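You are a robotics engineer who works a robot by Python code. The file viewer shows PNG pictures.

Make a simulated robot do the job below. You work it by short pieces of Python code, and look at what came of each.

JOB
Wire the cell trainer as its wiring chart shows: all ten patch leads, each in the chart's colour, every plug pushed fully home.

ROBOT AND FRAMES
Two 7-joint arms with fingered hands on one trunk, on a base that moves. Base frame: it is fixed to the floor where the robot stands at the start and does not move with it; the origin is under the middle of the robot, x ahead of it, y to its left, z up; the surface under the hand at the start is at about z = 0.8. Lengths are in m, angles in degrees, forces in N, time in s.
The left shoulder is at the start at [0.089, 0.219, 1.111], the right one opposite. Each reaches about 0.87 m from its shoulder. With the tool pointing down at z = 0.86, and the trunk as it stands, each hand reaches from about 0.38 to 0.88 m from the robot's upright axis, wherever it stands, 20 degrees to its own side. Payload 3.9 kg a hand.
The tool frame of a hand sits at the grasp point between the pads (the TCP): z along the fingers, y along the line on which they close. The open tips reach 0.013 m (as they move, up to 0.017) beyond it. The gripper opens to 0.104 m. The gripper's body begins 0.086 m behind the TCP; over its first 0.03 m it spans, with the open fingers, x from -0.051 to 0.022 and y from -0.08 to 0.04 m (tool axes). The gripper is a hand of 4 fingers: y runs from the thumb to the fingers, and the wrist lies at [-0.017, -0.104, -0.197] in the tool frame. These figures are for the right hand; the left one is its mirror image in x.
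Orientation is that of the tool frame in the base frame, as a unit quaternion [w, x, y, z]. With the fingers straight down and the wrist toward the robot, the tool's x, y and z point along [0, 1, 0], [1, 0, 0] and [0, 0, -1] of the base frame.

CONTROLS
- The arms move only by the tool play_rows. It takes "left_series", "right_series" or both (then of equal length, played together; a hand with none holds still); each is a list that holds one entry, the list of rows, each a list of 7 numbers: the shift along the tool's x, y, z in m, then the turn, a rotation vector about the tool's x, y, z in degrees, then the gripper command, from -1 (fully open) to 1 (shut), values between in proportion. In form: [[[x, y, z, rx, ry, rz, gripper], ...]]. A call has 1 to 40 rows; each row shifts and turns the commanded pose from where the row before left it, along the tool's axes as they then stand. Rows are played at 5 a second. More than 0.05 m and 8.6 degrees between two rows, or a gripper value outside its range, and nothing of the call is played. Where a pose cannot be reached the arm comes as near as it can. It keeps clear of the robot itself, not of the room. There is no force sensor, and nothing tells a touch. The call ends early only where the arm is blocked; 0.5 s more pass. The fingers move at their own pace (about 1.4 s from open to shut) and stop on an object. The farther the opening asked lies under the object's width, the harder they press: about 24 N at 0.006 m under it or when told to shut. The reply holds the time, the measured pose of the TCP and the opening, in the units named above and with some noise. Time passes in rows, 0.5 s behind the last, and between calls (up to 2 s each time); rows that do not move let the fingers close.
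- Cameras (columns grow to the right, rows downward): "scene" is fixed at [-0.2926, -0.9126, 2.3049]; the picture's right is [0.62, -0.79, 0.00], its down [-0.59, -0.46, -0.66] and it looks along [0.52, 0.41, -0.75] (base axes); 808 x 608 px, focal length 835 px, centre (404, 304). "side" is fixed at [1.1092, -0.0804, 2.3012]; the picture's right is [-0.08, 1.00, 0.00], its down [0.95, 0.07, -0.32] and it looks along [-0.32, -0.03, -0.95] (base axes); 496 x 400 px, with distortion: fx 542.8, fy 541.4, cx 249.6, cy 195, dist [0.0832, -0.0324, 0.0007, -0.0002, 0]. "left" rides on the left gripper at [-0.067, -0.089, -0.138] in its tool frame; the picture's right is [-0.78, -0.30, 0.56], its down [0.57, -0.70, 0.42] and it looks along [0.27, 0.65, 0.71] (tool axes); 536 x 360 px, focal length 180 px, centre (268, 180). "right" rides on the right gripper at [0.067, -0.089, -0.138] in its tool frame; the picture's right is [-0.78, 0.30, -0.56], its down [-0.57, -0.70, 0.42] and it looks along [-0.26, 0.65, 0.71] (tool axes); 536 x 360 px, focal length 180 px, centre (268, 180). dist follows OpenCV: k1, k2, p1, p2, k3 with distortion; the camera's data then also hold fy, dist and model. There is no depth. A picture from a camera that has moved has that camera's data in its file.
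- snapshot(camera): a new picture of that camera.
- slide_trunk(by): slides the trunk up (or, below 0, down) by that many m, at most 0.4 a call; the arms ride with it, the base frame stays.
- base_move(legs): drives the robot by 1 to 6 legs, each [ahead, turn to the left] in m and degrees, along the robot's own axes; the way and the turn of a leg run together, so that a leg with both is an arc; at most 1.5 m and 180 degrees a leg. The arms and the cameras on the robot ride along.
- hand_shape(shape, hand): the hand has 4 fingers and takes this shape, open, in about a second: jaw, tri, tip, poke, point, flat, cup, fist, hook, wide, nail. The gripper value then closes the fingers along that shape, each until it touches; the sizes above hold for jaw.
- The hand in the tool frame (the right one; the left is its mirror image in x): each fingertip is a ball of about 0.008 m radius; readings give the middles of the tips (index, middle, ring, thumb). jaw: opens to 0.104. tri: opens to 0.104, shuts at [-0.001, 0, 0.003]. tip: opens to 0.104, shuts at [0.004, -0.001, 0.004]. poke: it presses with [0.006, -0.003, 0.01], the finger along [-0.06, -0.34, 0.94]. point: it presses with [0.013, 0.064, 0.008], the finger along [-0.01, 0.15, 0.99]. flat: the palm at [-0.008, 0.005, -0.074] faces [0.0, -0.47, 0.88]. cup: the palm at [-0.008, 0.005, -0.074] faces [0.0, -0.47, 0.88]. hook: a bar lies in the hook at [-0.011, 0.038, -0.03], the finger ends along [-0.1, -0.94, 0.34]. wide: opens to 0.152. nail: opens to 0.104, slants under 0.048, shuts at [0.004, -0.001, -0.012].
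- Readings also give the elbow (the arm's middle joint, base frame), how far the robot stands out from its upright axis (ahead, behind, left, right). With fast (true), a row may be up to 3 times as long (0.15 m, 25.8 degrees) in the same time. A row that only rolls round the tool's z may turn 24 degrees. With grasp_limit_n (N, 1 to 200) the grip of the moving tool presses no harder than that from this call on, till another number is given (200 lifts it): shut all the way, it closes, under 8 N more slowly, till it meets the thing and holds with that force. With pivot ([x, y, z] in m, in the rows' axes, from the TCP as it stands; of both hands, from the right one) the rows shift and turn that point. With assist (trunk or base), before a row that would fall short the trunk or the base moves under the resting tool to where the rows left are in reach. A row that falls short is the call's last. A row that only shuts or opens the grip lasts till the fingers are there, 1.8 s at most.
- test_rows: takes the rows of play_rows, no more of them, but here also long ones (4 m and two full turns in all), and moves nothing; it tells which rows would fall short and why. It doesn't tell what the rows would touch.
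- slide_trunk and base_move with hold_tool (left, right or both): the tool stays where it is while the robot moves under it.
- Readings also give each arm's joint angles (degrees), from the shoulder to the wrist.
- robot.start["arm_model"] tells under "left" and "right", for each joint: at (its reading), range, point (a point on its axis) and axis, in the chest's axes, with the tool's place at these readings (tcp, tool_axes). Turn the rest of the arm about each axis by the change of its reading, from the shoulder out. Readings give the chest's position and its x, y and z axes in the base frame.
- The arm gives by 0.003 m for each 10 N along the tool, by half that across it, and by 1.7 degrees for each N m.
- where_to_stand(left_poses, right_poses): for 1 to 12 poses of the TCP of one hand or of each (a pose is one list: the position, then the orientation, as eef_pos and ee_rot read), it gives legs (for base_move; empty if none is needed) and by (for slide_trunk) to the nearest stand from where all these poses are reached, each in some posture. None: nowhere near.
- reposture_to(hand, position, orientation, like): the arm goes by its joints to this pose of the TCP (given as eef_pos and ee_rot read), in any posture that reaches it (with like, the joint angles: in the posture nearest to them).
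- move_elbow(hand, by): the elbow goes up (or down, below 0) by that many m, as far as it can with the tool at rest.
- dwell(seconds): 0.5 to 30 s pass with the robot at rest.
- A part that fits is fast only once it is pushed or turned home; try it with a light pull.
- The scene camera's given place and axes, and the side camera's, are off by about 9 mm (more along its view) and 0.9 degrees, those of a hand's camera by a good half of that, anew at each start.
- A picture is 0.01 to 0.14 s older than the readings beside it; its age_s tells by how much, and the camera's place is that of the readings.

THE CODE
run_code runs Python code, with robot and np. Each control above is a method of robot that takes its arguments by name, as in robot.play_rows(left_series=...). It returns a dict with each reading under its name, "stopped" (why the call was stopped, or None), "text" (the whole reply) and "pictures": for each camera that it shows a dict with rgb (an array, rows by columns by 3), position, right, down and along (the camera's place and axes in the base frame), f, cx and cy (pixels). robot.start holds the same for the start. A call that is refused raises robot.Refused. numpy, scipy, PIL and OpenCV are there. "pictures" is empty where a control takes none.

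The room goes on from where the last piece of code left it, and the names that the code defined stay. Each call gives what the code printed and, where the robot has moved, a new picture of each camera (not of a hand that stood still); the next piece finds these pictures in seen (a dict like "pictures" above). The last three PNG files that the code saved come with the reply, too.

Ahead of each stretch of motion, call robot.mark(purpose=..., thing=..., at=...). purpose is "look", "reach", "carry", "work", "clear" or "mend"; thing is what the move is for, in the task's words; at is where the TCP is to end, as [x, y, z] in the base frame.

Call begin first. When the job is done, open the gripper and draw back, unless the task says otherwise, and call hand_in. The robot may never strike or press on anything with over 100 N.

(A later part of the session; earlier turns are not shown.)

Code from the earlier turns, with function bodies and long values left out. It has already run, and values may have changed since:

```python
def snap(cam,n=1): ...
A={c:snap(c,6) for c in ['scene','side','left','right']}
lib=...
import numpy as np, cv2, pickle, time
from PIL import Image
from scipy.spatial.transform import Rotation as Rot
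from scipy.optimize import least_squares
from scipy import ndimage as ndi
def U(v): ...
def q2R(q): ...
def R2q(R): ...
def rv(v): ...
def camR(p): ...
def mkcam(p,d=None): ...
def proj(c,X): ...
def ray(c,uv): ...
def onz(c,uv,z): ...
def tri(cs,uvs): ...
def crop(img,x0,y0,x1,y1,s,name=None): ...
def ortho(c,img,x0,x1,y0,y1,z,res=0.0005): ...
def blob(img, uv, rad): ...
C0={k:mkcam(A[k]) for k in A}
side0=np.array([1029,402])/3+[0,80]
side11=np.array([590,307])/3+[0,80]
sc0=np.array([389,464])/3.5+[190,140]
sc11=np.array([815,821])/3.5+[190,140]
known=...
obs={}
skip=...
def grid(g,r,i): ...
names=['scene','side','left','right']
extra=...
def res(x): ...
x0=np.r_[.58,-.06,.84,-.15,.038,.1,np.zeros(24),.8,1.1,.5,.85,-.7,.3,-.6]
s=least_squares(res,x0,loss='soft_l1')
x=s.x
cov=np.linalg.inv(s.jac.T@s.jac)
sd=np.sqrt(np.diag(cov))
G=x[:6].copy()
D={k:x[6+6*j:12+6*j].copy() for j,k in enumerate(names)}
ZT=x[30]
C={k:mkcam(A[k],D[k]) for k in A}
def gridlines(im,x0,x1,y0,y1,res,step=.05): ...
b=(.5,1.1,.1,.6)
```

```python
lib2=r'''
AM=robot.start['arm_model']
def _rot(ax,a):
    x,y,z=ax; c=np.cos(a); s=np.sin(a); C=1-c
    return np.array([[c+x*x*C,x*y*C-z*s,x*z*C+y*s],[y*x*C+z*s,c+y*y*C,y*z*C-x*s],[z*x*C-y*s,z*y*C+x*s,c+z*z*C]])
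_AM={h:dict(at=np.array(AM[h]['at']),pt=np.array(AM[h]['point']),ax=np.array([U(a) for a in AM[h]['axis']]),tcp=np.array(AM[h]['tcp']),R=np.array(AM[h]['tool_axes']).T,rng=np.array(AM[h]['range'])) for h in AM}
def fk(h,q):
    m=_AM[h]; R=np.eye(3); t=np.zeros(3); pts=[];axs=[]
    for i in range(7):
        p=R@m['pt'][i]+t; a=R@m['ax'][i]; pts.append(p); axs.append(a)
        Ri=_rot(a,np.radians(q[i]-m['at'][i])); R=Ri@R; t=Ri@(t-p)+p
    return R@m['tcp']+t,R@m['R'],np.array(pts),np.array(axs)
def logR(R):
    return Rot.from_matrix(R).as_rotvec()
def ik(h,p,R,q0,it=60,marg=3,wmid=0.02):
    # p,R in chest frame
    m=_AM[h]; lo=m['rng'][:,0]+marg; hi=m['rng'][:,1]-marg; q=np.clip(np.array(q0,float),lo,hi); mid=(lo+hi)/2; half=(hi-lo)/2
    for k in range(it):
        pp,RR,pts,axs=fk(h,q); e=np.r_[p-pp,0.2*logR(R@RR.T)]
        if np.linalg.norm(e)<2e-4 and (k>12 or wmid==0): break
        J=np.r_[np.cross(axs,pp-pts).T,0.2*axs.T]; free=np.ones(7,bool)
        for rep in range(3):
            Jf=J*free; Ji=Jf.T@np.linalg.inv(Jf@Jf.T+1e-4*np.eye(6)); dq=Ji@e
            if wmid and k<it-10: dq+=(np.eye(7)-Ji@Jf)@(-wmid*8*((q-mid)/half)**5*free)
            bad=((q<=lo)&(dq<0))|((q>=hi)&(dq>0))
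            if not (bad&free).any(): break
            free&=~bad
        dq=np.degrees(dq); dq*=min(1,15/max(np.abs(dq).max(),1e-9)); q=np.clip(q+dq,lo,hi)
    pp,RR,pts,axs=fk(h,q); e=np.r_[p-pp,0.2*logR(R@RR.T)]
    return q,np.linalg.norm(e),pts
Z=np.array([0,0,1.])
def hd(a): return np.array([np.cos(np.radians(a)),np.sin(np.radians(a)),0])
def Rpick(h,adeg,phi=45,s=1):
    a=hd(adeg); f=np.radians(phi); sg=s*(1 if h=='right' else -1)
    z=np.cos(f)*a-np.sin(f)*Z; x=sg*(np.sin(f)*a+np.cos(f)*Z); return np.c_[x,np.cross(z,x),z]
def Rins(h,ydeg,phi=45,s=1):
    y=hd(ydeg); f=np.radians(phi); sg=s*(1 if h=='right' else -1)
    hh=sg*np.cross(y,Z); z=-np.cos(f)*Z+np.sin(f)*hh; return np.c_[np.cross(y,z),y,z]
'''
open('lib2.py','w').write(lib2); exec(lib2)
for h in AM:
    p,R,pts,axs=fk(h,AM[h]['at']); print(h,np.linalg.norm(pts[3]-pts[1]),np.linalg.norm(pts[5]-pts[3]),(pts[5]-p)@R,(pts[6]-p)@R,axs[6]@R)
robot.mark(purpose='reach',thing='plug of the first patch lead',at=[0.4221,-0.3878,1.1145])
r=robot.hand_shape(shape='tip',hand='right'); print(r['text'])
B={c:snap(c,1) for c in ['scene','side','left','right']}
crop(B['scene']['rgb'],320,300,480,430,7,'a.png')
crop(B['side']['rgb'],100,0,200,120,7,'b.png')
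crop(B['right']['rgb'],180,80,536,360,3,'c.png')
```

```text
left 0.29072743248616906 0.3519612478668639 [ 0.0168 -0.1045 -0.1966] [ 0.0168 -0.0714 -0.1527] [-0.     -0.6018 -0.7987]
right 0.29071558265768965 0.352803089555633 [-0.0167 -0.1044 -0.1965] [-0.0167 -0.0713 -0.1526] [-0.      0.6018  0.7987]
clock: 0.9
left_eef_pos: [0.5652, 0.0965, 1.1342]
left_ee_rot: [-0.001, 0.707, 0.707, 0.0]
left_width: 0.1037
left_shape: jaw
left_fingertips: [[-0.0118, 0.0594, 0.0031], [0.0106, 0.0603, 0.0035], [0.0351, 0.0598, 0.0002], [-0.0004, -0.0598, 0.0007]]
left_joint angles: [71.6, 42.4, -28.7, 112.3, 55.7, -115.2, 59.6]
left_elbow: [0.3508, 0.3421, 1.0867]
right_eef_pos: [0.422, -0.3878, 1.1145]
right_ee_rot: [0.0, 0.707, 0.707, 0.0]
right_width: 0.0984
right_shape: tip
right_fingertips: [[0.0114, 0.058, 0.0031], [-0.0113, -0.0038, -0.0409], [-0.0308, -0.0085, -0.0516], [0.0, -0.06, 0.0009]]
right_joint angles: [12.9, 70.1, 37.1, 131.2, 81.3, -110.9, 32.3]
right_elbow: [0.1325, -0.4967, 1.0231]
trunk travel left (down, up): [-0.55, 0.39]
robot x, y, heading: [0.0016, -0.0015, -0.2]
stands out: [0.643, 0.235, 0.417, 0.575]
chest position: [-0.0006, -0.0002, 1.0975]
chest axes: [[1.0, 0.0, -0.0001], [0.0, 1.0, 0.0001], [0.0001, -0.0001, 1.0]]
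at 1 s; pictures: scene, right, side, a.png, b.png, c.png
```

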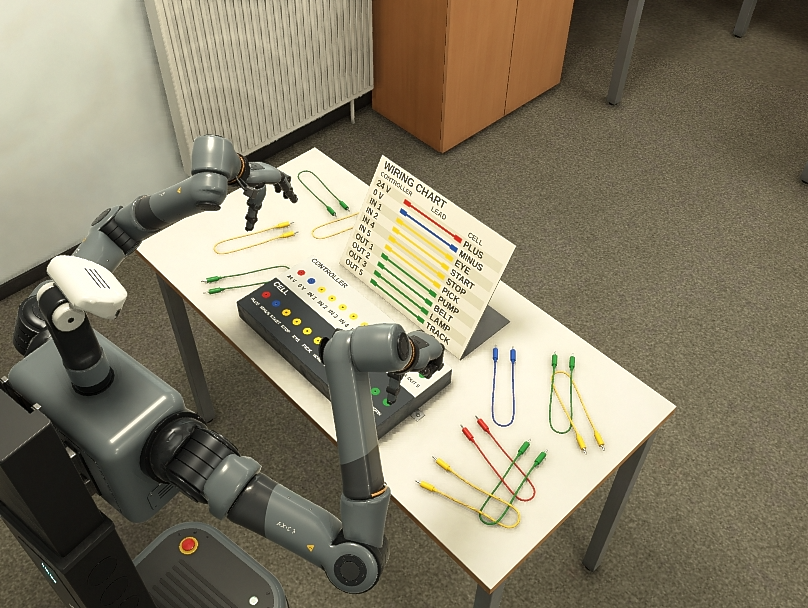

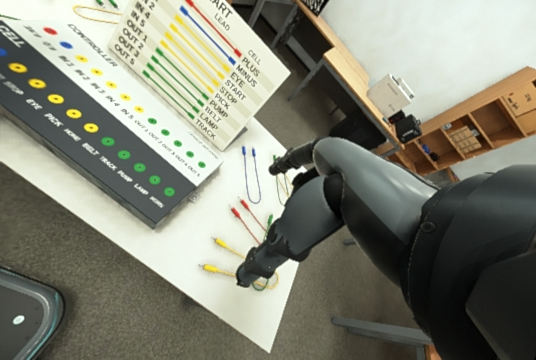

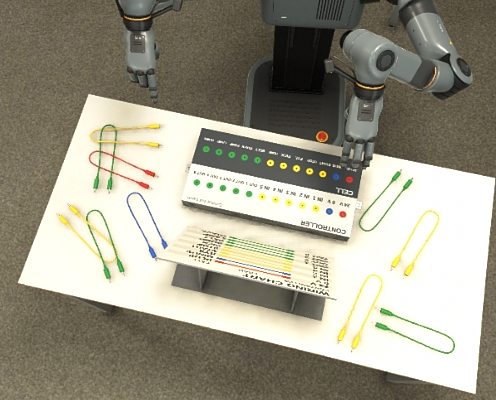

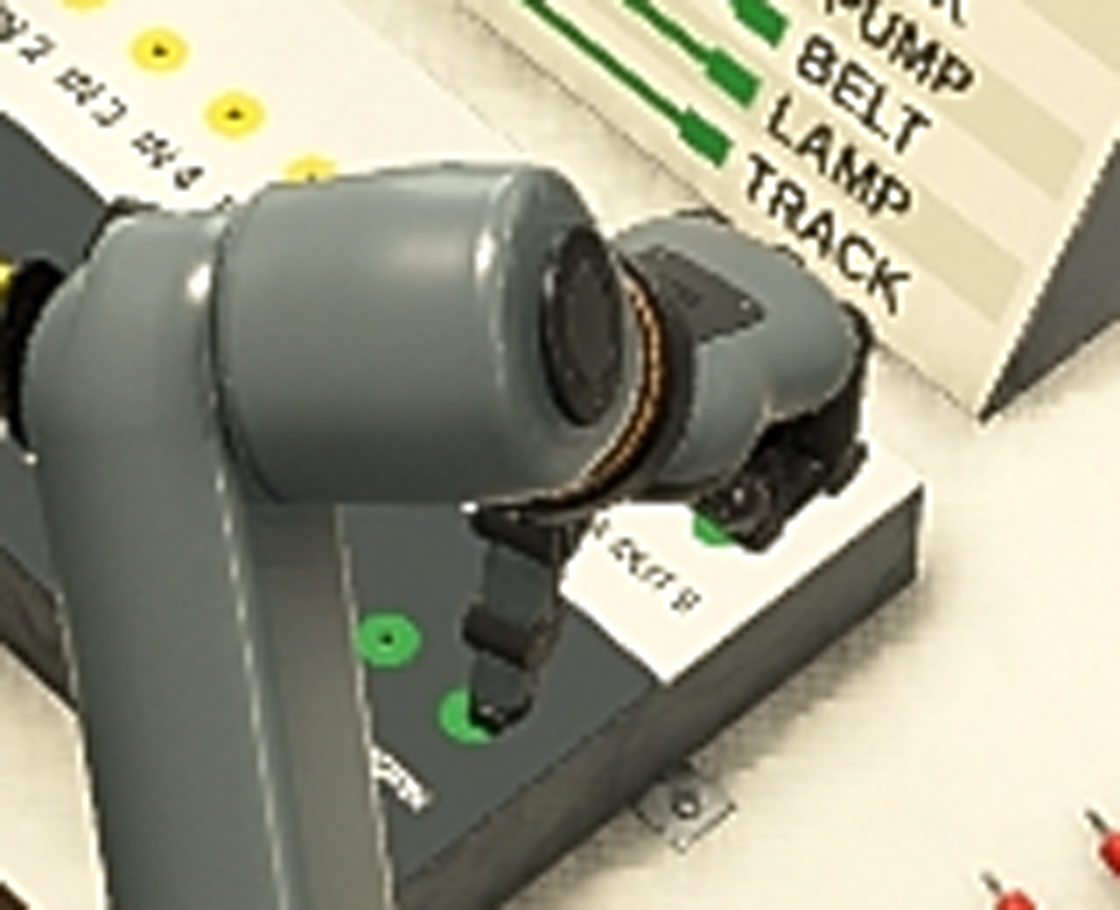

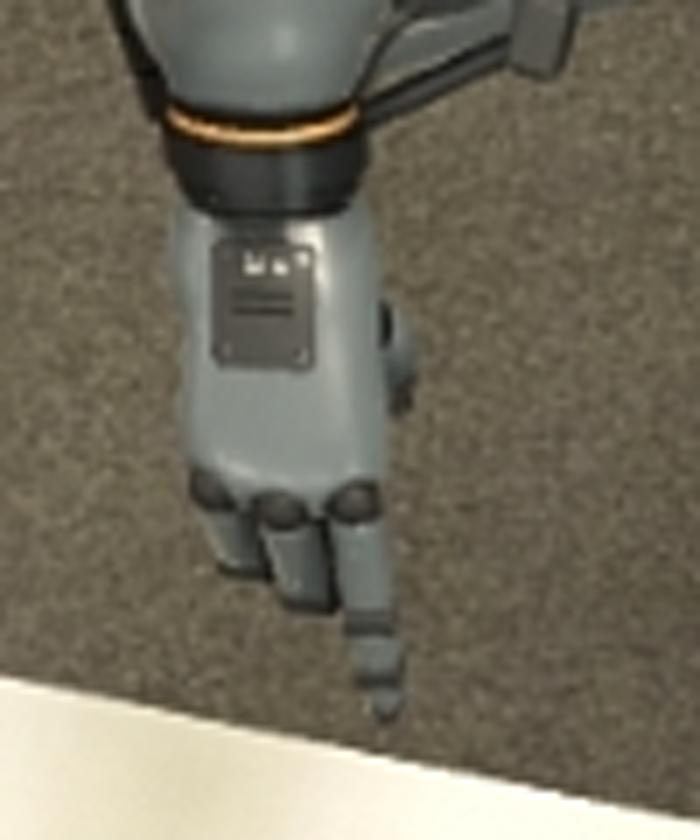

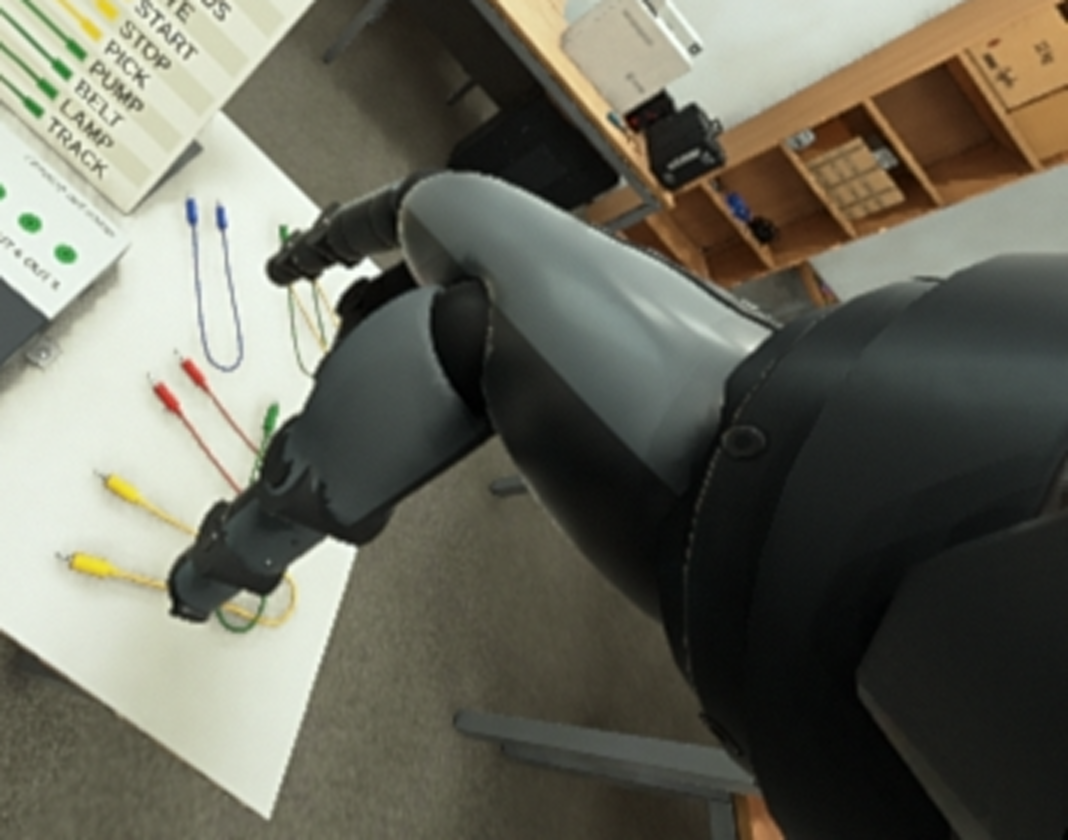

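```python
ST=r
def pose(h,st=None):
    st=st or ST
    return np.array(st[h+'_eef_pos']),q2R(st[h+'_ee_rot'])
p,R=pose('right')
def unz(u,v,s,x0,y0): return np.array([(u+.5)/s-.5+x0,(v+.5)/s-.5+y0])
for nm,a,b in [('ringPIP',(835,462),(243,548)),('ringMCP',(835,350),(208,490))]:
    X,e=tri([C['scene'],C['side']],[unz(*a,7,320,300),unz(*b,7,100,0)]); print(nm,(X-p)@R,e)
def drawballs(c,img,balls,box,s,col=(255,0,0)):
    im=crop(img,*box,s).copy()
    for X,rad in balls:
        uv=proj(c,X); d=((X-c['t'])@c['R'])[2]; u=(uv-np.array(box[:2])+.5)*s-.5
        cv2.circle(im,(int(u[0]),int(u[1])),max(1,int(rad/d*c['f']*s)),col,1)
    return im
balls=[(p+R@np.array(t),.008) for t in ST['right_fingertips']]+[(p+R@np.array([.067,-.089,-.138]),.01),(p+R@np.array([-.036,.024,-.032]),.009),(p+R@np.array([-.012,.03,-.021]),.009)]
i1=drawballs(C['scene'],B['scene']['rgb'],balls,(370,320,470,420),8)
i2=drawballs(C['side'],B['side']['rgb'],balls,(110,0,210,110),8)
Image.fromarray(np.hstack([i1,i2[:800]])).save('a.png')
p,R=pose('left')
balls=[(p+R@np.array(t),.008) for t in ST['left_fingertips']]+[(p+R@np.array([-.067,-.089,-.138]),.01)]
i1=drawballs(C['scene'],B['scene']['rgb'],balls,(180,120,310,250),7)
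i2=drawballs(C['side'],B['side']['rgb'],balls,(310,40,410,170),7)
Image.fromarray(np.hstack([i1,i2])).save('b.png')
```

```text
ringPIP [-0.0346  0.0271 -0.0331] [array([-0.59, -0.07]), array([-0.73,  0.36])]
ringMCP [-0.0338  0.0285 -0.0753] [array([0.51, 0.06]), array([ 0.62, -0.31])]
at 1 s; pictures: a.png, b.png
```

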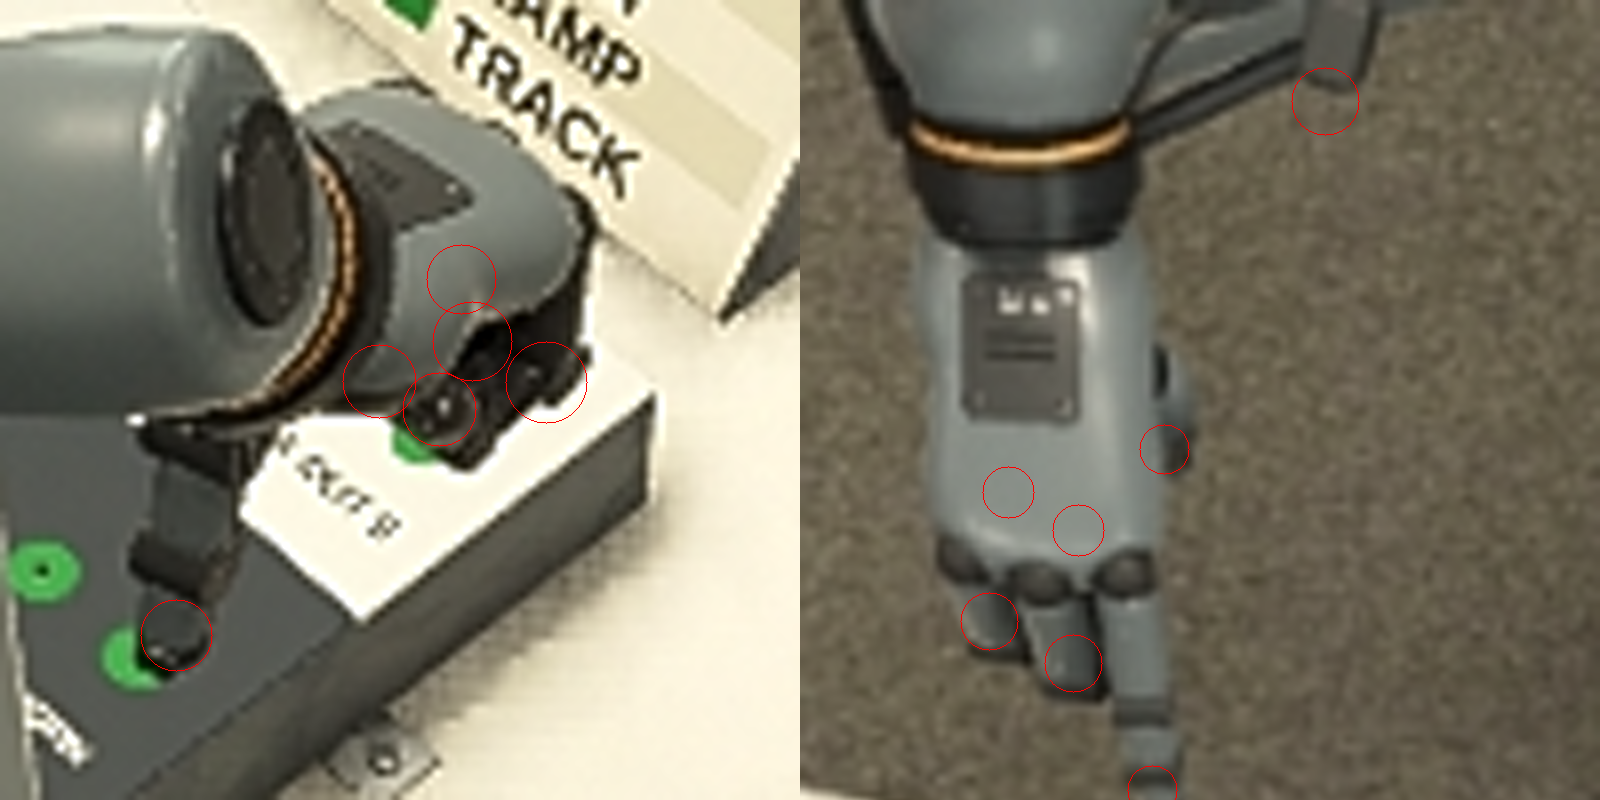

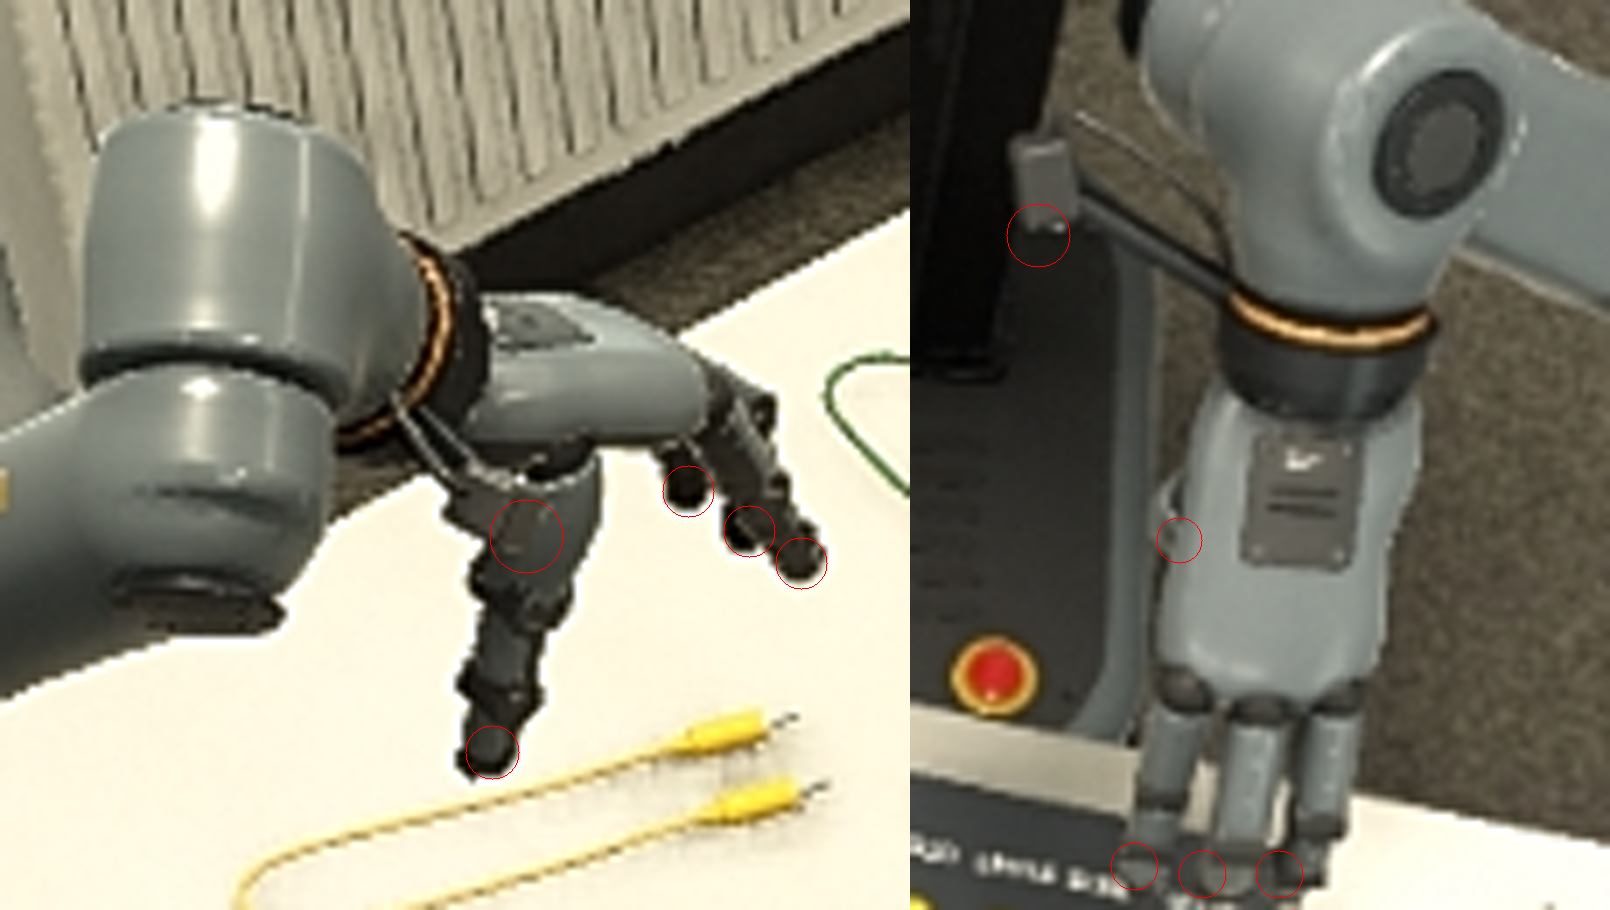

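```python
lib3=r'''
PL=dict(rb=.006,Lb=.030,rr=.0037,Lr=.008,rp=.002,Lp=.012)
_th=np.linspace(0,2*np.pi,20,endpoint=False)
def cylpts(p0,p1,r):
    a=U(p1-p0); u=U(np.cross(a,[.3,.5,.81])); v=np.cross(a,u); ring=r*(np.outer(np.cos(_th),u)+np.outer(np.sin(_th),v))
    return np.r_[p0+ring,p1+ring]
def hull(uv):
    i=cv2.convexHull(uv.astype(np.float32),returnPoints=False)[:,0]; return uv[i]
def sdpoly(H,px):
    a=H; b=np.roll(H,-1,0); e=b-a; L=np.maximum((e*e).sum(1),1e-12)
    w=px[:,None,:]-a[None]; t=np.clip((w*e).sum(2)/L,0,1); d=np.sqrt(((w-t[...,None]*e)**2).sum(2).min(1))
    cr=e[None,:,0]*w[...,1]-e[None,:,1]*w[...,0]; ins=(cr>=-1e-4).all(1)|(cr<=1e-4).all(1)
    return np.where(ins,-d,d)
def parts(c0,a,pl=None):
    pl=pl or PL; f=c0+a*pl['Lb']/2; b=c0-a*pl['Lb']/2
    return dict(body=(b,f,pl['rb']),rel=(b-a*pl['Lr'],b,pl['rr']),pin=(f,f+a*pl['Lp'],pl['rp']),cord=(b-a*(pl['Lr']+.012),b-a*pl['Lr'],.002))
def colalpha(img,col):
    f=img.astype(np.float32); r,g,b=f[...,0],f[...,1],f[...,2]
    if col=='r': return r-np.maximum(g,b)*.5-np.minimum(g,b)*.5
    if col=='g': return g-.7*r-.3*b
    if col=='b': return b-r*.8-g*.2
    if col=='y': return (r+g)/2-b
def sph(az,el): return np.array([np.cos(az)*np.cos(el),np.sin(az)*np.cos(el),np.sin(el)])
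def fitplug(views,col,c0,az,el=0,free=(0,1,3),pl=None,marg=3.5,prior=None,dark=None,sig=.45,iters=2,fitdim=False):
    # views: list of (cam,img); x=(x,y,z,az,el)
    x=np.r_[c0,np.radians(az),np.radians(el),(pl or PL)['rb'],(pl or PL)['Lb']]; free=list(free)+([5,6] if fitdim else [])
    def PP(x): return parts(x[:3],sph(x[3],x[4]),dict(pl or PL,rb=x[5],Lb=x[6]))
    for it in range(iters):
        dat=[]
        for c,img in views:
            P_=PP(x); Hb=hull(proj(c,np.r_[cylpts(*P_['body']),cylpts(*P_['rel'])]))
            lo=np.floor(Hb.min(0)-marg-1).astype(int); hi=np.ceil(Hb.max(0)+marg+1).astype(int)
            lo=np.maximum(lo,0); hi=np.minimum(hi,[img.shape[1]-1,img.shape[0]-1])
            if (hi<=lo).any(): continue
            uu,vv=np.meshgrid(np.arange(lo[0],hi[0]+1),np.arange(lo[1],hi[1]+1)); px=np.c_[uu.ravel(),vv.ravel()].astype(float)
            sd=sdpoly(Hb,px); px=px[sd<marg]; sd=sd[sd<marg]; ii=(px[:,1].astype(int),px[:,0].astype(int))
            al=colalpha(img,col)[ii]; w=np.ones(len(px))
            bg=np.median(al[sd>marg*.55]); fg=np.percentile(al,85)
            al=np.clip((al-bg)/(.85*(fg-bg)),0,1)
            if dark is not None:
                dk=(img.max(2)<dark)&(colalpha(img,col)<bg+.2*(fg-bg)); dk=ndi.binary_dilation(ndi.binary_opening(dk),iterations=2); w[dk[ii]]=0
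            dat.append((c,px[w>0],al[w>0]))
        def f(v):
            y=x.copy(); y[free]=v; P_=PP(y); out=[]
            for c,px,al in dat:
                sd=np.min([sdpoly(hull(proj(c,cylpts(*P_[k]))),px) for k in('body','rel','cord')],0)
                out.append(1/(1+np.exp(np.clip(sd/sig,-30,30)))-al)
            if prior: out.append(prior(y))
            return np.concatenate(out)
        sc=np.array([.001,.001,.001,.05,.05,.001,.001])[free]
        s=least_squares(lambda v:f(x[free]+(v-1)*sc),np.ones(len(free)),diff_step=.02,loss='soft_l1',f_scale=.3)
        x[free]=x[free]+(s.x-1)*sc
    return dict(c=x[:3].copy(),az=np.degrees(x[3]),el=np.degrees(x[4]),a=sph(x[3],x[4]),rms=np.sqrt(np.mean(s.fun**2)),col=col,rb=x[5],Lb=x[6])
def showplug(c,img,c0,a,size=400,half=None,extra=(),keys=('body','rel','pin')):
    uv=proj(c,c0); d=((c0-c['t'])@c['R'])[2]; half=half or max(10,int(.045/d*c['f'])); s=size/(2*half)
    x0,y0=int(uv[0])-half,int(uv[1])-half
    M=np.array([[s,0,(-x0+.5)*s-.5],[0,s,(-y0+.5)*s-.5]]); im=cv2.warpAffine(img,M,(size,size),flags=cv2.INTER_CUBIC)
    if a is not None:
      P_=parts(c0,a)
      for k in keys:
        H=hull(proj(c,cylpts(*P_[k]))); cv2.polylines(im,[np.round((H*s+M[:,2])*8).astype(np.int32)],True,(255,0,255),1,cv2.LINE_AA,3)
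    for X,rad in extra:
        u=proj(c,X)*s+M[:,2]; dd=((X-c['t'])@c['R'])[2]
        if rad>0: cv2.circle(im,(int(round(u[0])),int(round(u[1]))),max(1,int(rad/dd*c['f']*s)),(0,200,255),1,cv2.LINE_AA)
        else: cv2.drawMarker(im,(int(round(u[0])),int(round(u[1]))),(0,255,255),cv2.MARKER_CROSS,9,1)
    return im
def tile(ims,n,name):
    ims=list(ims)
    while len(ims)%n: ims.append(np.zeros_like(ims[0]))
    Image.fromarray(np.vstack([np.hstack(ims[i:i+n]) for i in range(0,len(ims),n)])).save(name)
'''
open('lib3.py','w').write(lib3); exec(lib3)
init={'R1':('r',1065,518,72),'R2':('r',1052,558,72),'B1':('b',981,347,30),'B2':('b',1011,320,30),
'Y1a':('y',1054,650,90),'Y1b':('y',1058,711,100),'G1a':('g',1165,513,0),'G1b':('g',1204,513,0),
'G2a':('g',1093,272,28),'G2b':('g',1128,253,28),'Y2a':('y',1252,428,-130),'Y2b':('y',1279,397,-130),
'G3a':('g',297,582,148),'G3b':('g',330,605,148),'Y3a':('y',300,327,-30),'Y3b':('y',336,348,-30),
'G4a':('g',363,210,-105),'G4b':('g',375,172,-105),'Y4a':('y',442,122,-20),'Y4b':('y',479,140,-20)}
PG={}; ims=[]
for k,(col,u,v,az) in init.items():
    vs=[(C['side'],A['side']['rgbf'])] if k!='B1' else []
    if not k.startswith('Y4'): vs.append((C['scene'],A['scene']['rgbf']))
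    PG[k]=fitplug(vs,col,np.array([1.12-v*.001,.62-u*.001,ZT+.006]),az,free=(0,1,2,3) if len(vs)>1 else (0,1,3),fitdim=True,marg=3)
    g=PG[k]; print(k,g['c'],round(g['az'],1),round(g['rms'],3),round(g['rb']*1e3,2),round(g['Lb']*1e3,1))
    ims.append(showplug(*[(C['side'],A['side']['rgb']),(C['scene'],A['scene']['rgb'])][0 if k.startswith('Y4') else 1],g['c'],g['a'],250))
tile(ims,5,'a.png')
```

```text
R1 [ 0.601  -0.4447  0.8032] 69.4 0.102 6.32 28.1
R2 [ 0.5625 -0.432   0.8035] 68.9 0.098 6.3 27.7
B1 [ 0.7788 -0.3574  0.802 ] 32.3 0.059 6.28 28.5
B2 [ 0.799  -0.3919  0.8042] 32.9 0.063 6.62 27.6
Y1a [ 0.4704 -0.4348  0.8037] 86.4 0.091 6.48 29.7
Y1b [ 0.4101 -0.4393  0.8039] 99.1 0.101 6.42 28.4
G1a [ 0.6066 -0.5437  0.8042] 1.7 0.081 6.46 27.1
G1b [ 0.6063 -0.5837  0.8038] -0.5 0.089 6.42 27.7
G2a [ 0.8448 -0.4744  0.8044] 28.1 0.08 6.45 28.4
G2b [ 0.8654 -0.5082  0.8037] 27.9 0.084 6.5 27.9
Y2a [ 0.6924 -0.6306  0.8049] -128.5 0.091 6.74 26.9
Y2b [ 0.7236 -0.6561  0.8041] -128.6 0.096 6.68 26.8
G3a [0.5394 0.321  0.8045] 144.6 0.09 6.74 27.7
G3b [0.5164 0.2886 0.8047] 143.7 0.093 6.59 28.2
Y3a [0.7917 0.3202 0.8037] -29.8 0.081 7.2 29.3
Y3b [0.7718 0.2858 0.8039] -29.2 0.08 7.24 30.8
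G4a [0.9108 0.2589 0.8037] -106.7 0.088 6.69 27.3
G4b [0.9491 0.247  0.8032] -107.0 0.086 6.69 26.6
Y4a [0.9958 0.1783 0.802 ] -23.6 0.085 7.45 29.0
Y4b [0.9792 0.142  0.802 ] -23.9 0.082 7.42 29.9
at 1 s; pictures: a.png
```

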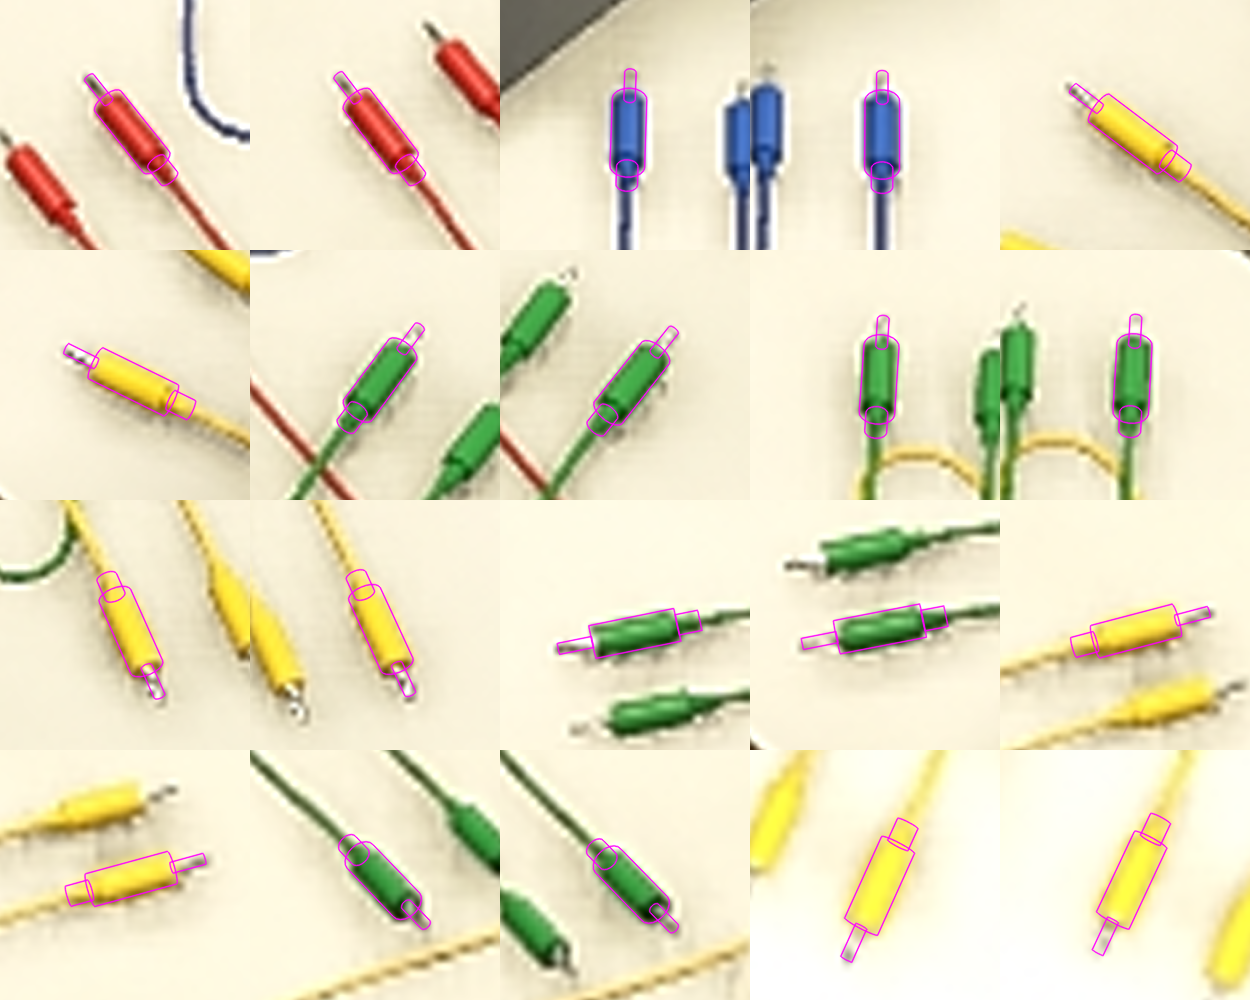

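```python
PL['Lb']=.0275
lib4=r'''
MIR=np.diag([-1.,1,1])
PIN={'right':np.array([.004,-.0005,.0035]),'left':np.array([-.004,-.0005,.0035])}
YP={'right':U([.27,.96,.02]),'left':U([-.27,.96,.02])}
def primed(h):
    y=YP[h]; x=U(np.cross(y,Z)); return np.c_[x,y,np.cross(x,y)]
def pickpose(h,pt,adeg,phi=56,s=1):
    R=Rpick(h,adeg,phi,s)@primed(h).T; return np.asarray(pt)-R@PIN[h],R
def inspose(h,pt,ydeg,phi=56,s=1):
    R=Rins(h,ydeg,phi,s)@primed(h).T; return np.asarray(pt)-R@PIN[h],R
def tochest(b,p,R):
    Rb=rv([0,0,b[2]]); return Rb.T@(p-np.array([b[0],b[1],b[3]])),Rb.T@R
def fromchest(b,P):
    return np.asarray(P)@rv([0,0,b[2]]).T+np.array([b[0],b[1],b[3]])
SEED={h:[np.array(AM['right']['at'])] for h in AM}
def margin(h,q):
    r=_AM[h]['rng']; return np.min(np.minimum(q-r[:,0],r[:,1]-q))
def reach(h,b,p,R,seeds=None):
    pc,Rc=tochest(b,p,R); best=None
    w=pc+Rc@np.array([-.0167*(1 if h=='right' else -1),-.1044,-.1965]); 
    if np.linalg.norm(w-np.array([.075,-.22 if h=='right' else .22,0]))>.67: return None
    for q0 in seeds or [[30,40,20,90,60,-60,30],[30,40,20,90,-60,60,30],[30,40,20,90,90,-40,-90],[30,40,20,90,0,-60,100]]:
        q,e,pts=ik(h,pc,Rc,q0,it=45)
        if e<1e-3 and (best is None or margin(h,q)>margin(h,best[0])): best=(q,fromchest(b,pts))
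    return best
'''
open('lib4.py','w').write(lib4); exec(lib4)
b0=(0,0,0,1.0975)
t=time.time()
for k,g in PG.items():
    for h in ('right','left'):
        rr=reach(h,b0,*pickpose(h,g['c']+[0,0,.002],g['az']))
        if rr: print(k,h,rr[0].round(),'elbow',rr[1][3].round(2))
for (rw,i) in [(0,0),(1,0),(0,6),(1,6),(0,11),(1,10)]:
    for h in ('right','left'):
        for psi in ([0,30,60] if h=='right' else [0,-30,-60]):
            rr=reach(h,b0,*inspose(h,grid(G,rw,i)+[0,0,.02],psi+(53 if h=='right' else -53)))
            if rr: print((rw,i),h,psi,rr[0].round(),'elbow',rr[1][3].round(2),'wrist',rr[1][5].round(2))
print(time.time()-t)
```

```text
R1 right [  7.  40.  12.  97.  46. -69.  45.] elbow [ 0.13 -0.41  0.88]
R2 right [ -0.  38.  14. 107.  45. -70.  48.] elbow [ 0.1  -0.41  0.87]
B1 right [ 40.  22.  -8.  63.  -0. -67.  97.] elbow [ 0.29 -0.3   0.91]
B2 right [ 45.  25.  -8.  52.   4. -61.  93.] elbow [ 0.31 -0.31  0.94]
Y1a right [ -7.  30.  30. 114.  58. -84.  21.] elbow [ 0.06 -0.38  0.85]
Y1b right [-24.  48.  30. 115.  84. -74.  12.] elbow [-0.01 -0.44  0.93]
G1a right [ 20.  17.  18.  87. -19. -81.  99.] elbow [ 0.2  -0.31  0.85]
G1b right [ 22.  20.  21.  81. -18. -79.  99.] elbow [ 0.21 -0.32  0.86]
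G3a right [ 70. -10. -54.  46.  69. -52.  29.] elbow [ 0.33 -0.09  1.  ]
G3a left [  72.   45.  -74.   45.  118. -111.  -82.] elbow [0.35 0.34 1.07]
G3b right [ 61.  -1. -55.  67.  61. -56.  39.] elbow [ 0.33 -0.15  0.96]
G3b left [  64.   50.  -63.   62.  114. -110.  -71.] elbow [0.33 0.38 1.05]
Y3a left [ 43.  18. -11.  59.  -5. -69. 102.] elbow [0.3  0.28 0.92]
Y3b left [ 40.  16. -12.  66.  -8. -74. 105.] elbow [0.29 0.27 0.9 ]
(0, 0) right 0 [ 57.   4. -68.  73. -18. -73.  30.] elbow [ 0.32 -0.17  0.95] wrist [0.46 0.14 0.98]
(0, 0) right 30 [ 60.  26. -75.  89.  -8. -42.  26.] elbow [ 0.34 -0.28  0.98] wrist [0.48 0.04 0.98]
(0, 0) right 60 [ 52.  28. -53.  73. -80.  22.  78.] elbow [ 0.33 -0.3   0.96] wrist [ 0.55 -0.04  0.98]
(0, 0) left 0 [ 24.  30. -40. 107. -20. -58.   5.] elbow [0.22 0.34 0.87] wrist [0.46 0.12 0.98]
(0, 0) left -30 [  18.   36.  -13.   99. -124.   36.  108.] elbow [0.19 0.38 0.88] wrist [0.48 0.22 0.98]
(0, 0) left -60 [ 30.  50. -31.  81. -57.  43.  51.] elbow [0.23 0.42 0.95] wrist [0.55 0.3  0.98]
(1, 0) right 0 [ 47.   1. -70.  87. -28. -86.  26.] elbow [ 0.29 -0.17  0.9 ] wrist [0.36 0.16 0.98]
(1, 0) right 30 [ 48.  23. -73. 106. -15. -57.  19.] elbow [ 0.31 -0.28  0.92] wrist [0.38 0.06 0.98]
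(1, 0) right 60 [  45.   33.  -51.   97. -118.   26.  117.] elbow [ 0.3  -0.33  0.94] wrist [ 0.44 -0.02  0.98]
(1, 0) left 0 [ -6.   1. -29. 125. -31. -53. -30.] elbow [0.07 0.21 0.81] wrist [0.36 0.13 0.98]
(1, 0) left -30 [  -1.   36.   -4.  121. -126.   40.  109.] elbow [0.09 0.39 0.86] wrist [0.38 0.23 0.98]
(1, 0) left -60 [  6.  43.  -8. 103. -77.  53.  61.] elbow [0.13 0.42 0.89] wrist [0.44 0.31 0.98]
(0, 6) right 0 [ 24.  28. -45. 111. -24. -64.   8.] elbow [ 0.21 -0.33  0.87] wrist [ 0.43 -0.08  0.98]
(0, 6) right 30 [ 47.  68. -71. 114. -19. -25.  39.] elbow [ 0.24 -0.46  1.04] wrist [ 0.45 -0.18  0.98]
(0, 6) right 60 [ 22.  38. -17.  89. -80.  49.  62.] elbow [ 0.21 -0.39  0.9 ] wrist [ 0.51 -0.26  0.98]
(0, 6) left 0 [ 50.  10. -67.  86. -21. -77.  27.] elbow [0.31 0.21 0.92] wrist [ 0.43 -0.11  0.98]
(0, 6) left -30 [ 55.  33. -74. 101. -10. -46.  25.] elbow [0.32 0.32 0.97] wrist [ 0.45 -0.01  0.98]
(0, 6) left -60 [ 49.  37. -55.  85. -82.  20.  84.] elbow [0.31 0.34 0.97] wrist [0.51 0.07 0.98]
(1, 6) right 0 [-10.  -5. -40. 123. -46. -54. -24.] elbow [ 0.04 -0.18  0.81] wrist [ 0.32 -0.07  0.98]
(1, 6) right 30 [  -4.   22.   -9.  129. -143.   47.  112.] elbow [ 0.08 -0.33  0.83] wrist [ 0.34 -0.17  0.98]
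(1, 6) right 60 [  5.  43. -14. 112. -86.  45.  71.] elbow [ 0.12 -0.41  0.88] wrist [ 0.41 -0.25  0.98]
(1, 6) left 0 [ 34.   9. -67. 104. -35. -87.  18.] elbow [0.25 0.22 0.86] wrist [ 0.32 -0.09  0.98]
(1, 6) left -30 [ 17.  17. -55. 119. -20. -54. -13.] elbow [0.18 0.28 0.83] wrist [0.34 0.01 0.98]
(1, 6) left -60 [  23.   31.  -33.  109. -115.   38.  100.] elbow [0.21 0.35 0.88] wrist [0.41 0.09 0.98]
(0, 11) right 0 [ 11.  73. -38. 123. -16. -44.  32.] elbow [ 0.13 -0.49  1.  ] wrist [ 0.4  -0.27  0.98]
(0, 11) right 30 [ -2.  48.   3. 103. -89.  36.  79.] elbow [ 0.09 -0.44  0.9 ] wrist [ 0.42 -0.37  0.98]
(0, 11) right 60 [ 11.  62. -15.  84. -44.  57.  38.] elbow [ 0.14 -0.47  0.97] wrist [ 0.49 -0.45  0.98]
(0, 11) left 0 [ 89. -20. -99.  45.  21. -74.  53.] elbow [0.3  0.03 1.05] wrist [ 0.4  -0.3   0.98]
(0, 11) left -30 [ 61.  -3. -73.  70. -13. -51.  23.] elbow [0.32 0.14 0.96] wrist [ 0.42 -0.2   0.98]
(0, 11) left -60 [  56.    6.  -49.   66. -121.   24.  110.] elbow [0.33 0.19 0.95] wrist [ 0.49 -0.12  0.98]
(1, 10) right 0 [-13.  43. -26. 139. -24. -52.   1.] elbow [ 0.03 -0.41  0.88] wrist [ 0.3  -0.22  0.98]
(1, 10) right 30 [ -20.   46.    7.  125. -101.   33.   90.] elbow [ 0.   -0.43  0.9 ] wrist [ 0.32 -0.32  0.98]
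(1, 10) right 60 [ -9.  44.   7. 107. -70.  62.  53.] elbow [ 0.06 -0.43  0.89] wrist [ 0.39 -0.4   0.98]
(1, 10) left 0 [ 50. -15. -74.  74. -29. -91.  30.] elbow [0.27 0.09 0.92] wrist [ 0.3  -0.25  0.98]
(1, 10) left -30 [ 44.   4. -73.  97. -23. -65.  14.] elbow [0.28 0.19 0.89] wrist [ 0.32 -0.14  0.98]
(1, 10) left -60 [ 78.  30. -97. 102. -20. -28.  50.] elbow [0.37 0.27 1.06] wrist [ 0.39 -0.06  0.98]
1.9223613739013672
at 1 s; pictures: none, as the robot has not moved
```

```python
lib5=r'''
from scipy.interpolate import PchipInterpolator
from scipy.spatial.transform import Slerp, RotationSpline
def pose(h,st=None):
    st=st or ST
    return np.array(st[h+'_eef_pos']),q2R(st[h+'_ee_rot'])
def gval(w): return float(np.clip(1-2*w/.104,-1,1))
def traj(p0,R0,wps,v=.04,w=7.8,n=None,ramp=2.):
    ps=[p0]+[np.asarray(x[0],float) for x in wps]; Rs=[R0]+[x[1] for x in wps]
    s=[0]
    for i in range(len(wps)):
        vv=wps[i][2] if len(wps[i])>2 else v
        s.append(s[-1]+max(np.linalg.norm(ps[i+1]-ps[i])/vv,np.degrees(np.linalg.norm(logR(Rs[i].T@Rs[i+1])))/w,.05))
    s=np.array(s); fp=PchipInterpolator(s,np.array(ps)); fr=Slerp(s,Rot.from_matrix(Rs))
    N=n or max(1,int(np.ceil(s[-1]+(ramp-1 if s[-1]>1 else 0))))
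    while True:
        k=np.arange(N)+.5; sp=np.minimum(1,np.minimum(k,N-k)/max(ramp,.5)); u=np.r_[0,np.cumsum(sp)]; u=np.clip(u/u[-1]*s[-1],0,s[-1])
        P_=fp(u); R_=fr(u).as_matrix()
        dp=np.linalg.norm(np.diff(P_,axis=0),axis=1).max(); dr=max(np.degrees(np.linalg.norm(logR(R_[i].T@R_[i+1]))) for i in range(N))
        if dp<.049 and dr<8.5: return list(zip(P_[1:],R_[1:]))
        N+=1
def torows(p0,R0,T,gs):
    rows=[]
    for (p,R),g in zip(T,gs):
        rows.append([float(x) for x in np.r_[R0.T@(p-p0),np.degrees(logR(R0.T@R)),g]]); p0,R0=p,R
    return rows
def plan(spec):
    # spec: hand -> dict(wps=[...], g=final grip, gr=(from,to share of the way), v,w,n,ramp) or T=list
    out={}
    def one(h,s,n=None):
        return s['T'] if 'T' in s else traj(*CMD[h],s['wps'],s.get('v',.04),s.get('w',7.8),n or s.get('n'),s.get('ramp',2.))
    Ts={h:one(h,s) for h,s in spec.items()}; N=max(len(T) for T in Ts.values())
    for h,s in spec.items():
        T=Ts[h]
        if len(T)<N and not s.get('early') and 'T' not in s: T=one(h,s,N)
        n0=len(T); T=T+[T[-1]]*(N-len(T))
        g1=s.get('g',GRIP[h]); a,b=s.get('gr',(0,.6)); f=np.clip(((np.arange(N)+1)/n0-a)/max(b-a,1e-6),0,1)
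        gs=s['gs']+[s['gs'][-1]]*(N-len(s['gs'])) if 'gs' in s else list(GRIP[h]+(g1-GRIP[h])*f)
        out[h]=(T,gs,torows(*CMD[h],T,gs))
    return out
def test(spec):
    pl=plan(spec); r=robot.test_rows(**{h+'_series':[pl[h][2][:40]] for h in pl}); print(len(list(pl.values())[0][2]),'rows:',r['text'])
def brief(hs=('right','left')):
    for h in hs:
        p,R=pose(h); print(h,'pos',p,'err mm',((p-CMD[h][0])*1e3).round(1),'deg',np.degrees(logR(R@CMD[h][1].T)).round(2),'w',ST[h+'_width'],'q',ST[h+'_joint angles'],'el',np.round(ST[h+'_elbow'],2))
        print('   tips',ST[h+'_fingertips'])
    print('clock',ST['clock'],'chest',ST['chest position'],'base',ST['robot x, y, heading'])
def go(spec,quiet=False,**kw):
    global ST
    pl=plan(spec); N=len(list(pl.values())[0][2])
    for i in range(0,N,40):
        r=robot.play_rows(**{h+'_series':[pl[h][2][i:i+40]] for h in pl},**kw); ST=r; j=min(i+40,N)-1
        for h in pl: CMD[h]=pl[h][0][j]; GRIP[h]=pl[h][1][j]
        if r['stopped'] or 'short' in r['text'] or 'block' in r['text']:
            print('STOPPED',r['stopped'],r['text']); break
    LOG.append({k:v for k,v in r.items() if k!='pictures'})
    if not quiet: print(N,'rows'); brief(list(pl))
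    return r
def look(cams=('scene','side','right','left'),n=1):
    V={c:snap(c,n) for c in cams}
    for c in V: V[c]['st']={k:v for k,v in ST.items() if k not in('pictures','text')}; V[c]['name']=c
    return V
def cam(V,c): return mkcam(V[c],D[c])
'''
open('lib5.py','w').write(lib5); exec(lib5)
LOG=[]
R0=np.array([[0,1,0],[1,0,0],[0,0,-1.]])
CMD={h:(np.array(robot.start[h+'_eef_pos']),R0.copy()) for h in('left','right')}; GRIP={'left':-1.,'right':-1.}
g=PG['R2']; pt=g['c']-g['a']*.004
pH,RH=pickpose('right',np.r_[pt[:2],.93],g['az'],55)
sp={'right':dict(wps=[(pH,RH)],g=gval(.030))}
test(sp)
robot.mark(purpose='reach',thing='red patch lead, first plug',at=[float(x) for x in pickpose('right',np.r_[pt[:2],.807],g['az'],55)[0]])
r=go(sp); print(r['text']); print(r['pictures'].keys())
V1=look(n=2)
crop(V1['right']['rgb'],0,0,536,360,2.8,'a.png')
```

```text
8 rows: every row is in reach
right fingertips at the last pose, as now bent (base frame): [[0.613, -0.463, 0.927], [0.54, -0.466, 0.959], [0.524, -0.481, 0.957], [0.51, -0.406, 0.938]]
8 rows
right pos [ 0.557  -0.4397  0.929 ] err mm [-1.5  0.7 -1.6] deg [ 0.26 -0.01 -0.14] w 0.0294 q [1.7, 54.2, 18.6, 113.4, 58.4, -77.2, 58.9] el [ 0.11 -0.46  0.94]
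   tips [[0.0086, 0.0209, 0.0044], [-0.0104, -0.0041, -0.0455], [-0.0304, -0.0076, -0.054], [0.0001, -0.0231, 0.0029]]
clock 3.0 chest [0.0001, -0.0006, 1.0998] base [0.0016, -0.0015, -0.2]
clock: 3.0
left_eef_pos: [0.5654, 0.0965, 1.134]
left_ee_rot: [-0.001, 0.707, 0.707, 0.0]
left_width: 0.1037
left_shape: jaw
left_fingertips: [[-0.0118, 0.0594, 0.0031], [0.0106, 0.0603, 0.0035], [0.0351, 0.0598, 0.0002], [-0.0004, -0.0598, 0.0007]]
left_joint angles: [71.3, 42.5, -28.8, 112.5, 55.5, -115.0, 59.6]
left_elbow: [0.3477, 0.3468, 1.0851]
right_eef_pos: [0.557, -0.4397, 0.929]
right_ee_rot: [-0.197, 0.854, 0.423, 0.23]
right_width: 0.0294
right_shape: tip
right_fingertips: [[0.0086, 0.0209, 0.0044], [-0.0104, -0.0041, -0.0455], [-0.0304, -0.0076, -0.054], [0.0001, -0.0231, 0.0029]]
right_joint angles: [1.7, 54.2, 18.6, 113.4, 58.4, -77.2, 58.9]
right_elbow: [0.1062, -0.4636, 0.9403]
right joints allow a turn about the tool's z of: [140.0, -140.0]
trunk travel left (down, up): [-0.55, 0.39]
robot x, y, heading: [0.0016, -0.0015, -0.2]
stands out: [0.643, 0.235, 0.418, 0.535]
chest position: [0.0001, -0.0006, 1.0998]
chest axes: [[1.0, 0.0, -0.0002], [0.0, 1.0, 0.0], [0.0002, 0.0, 1.0]]
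dict_keys([])
at 3 s; pictures: scene, right, side, a.png
```

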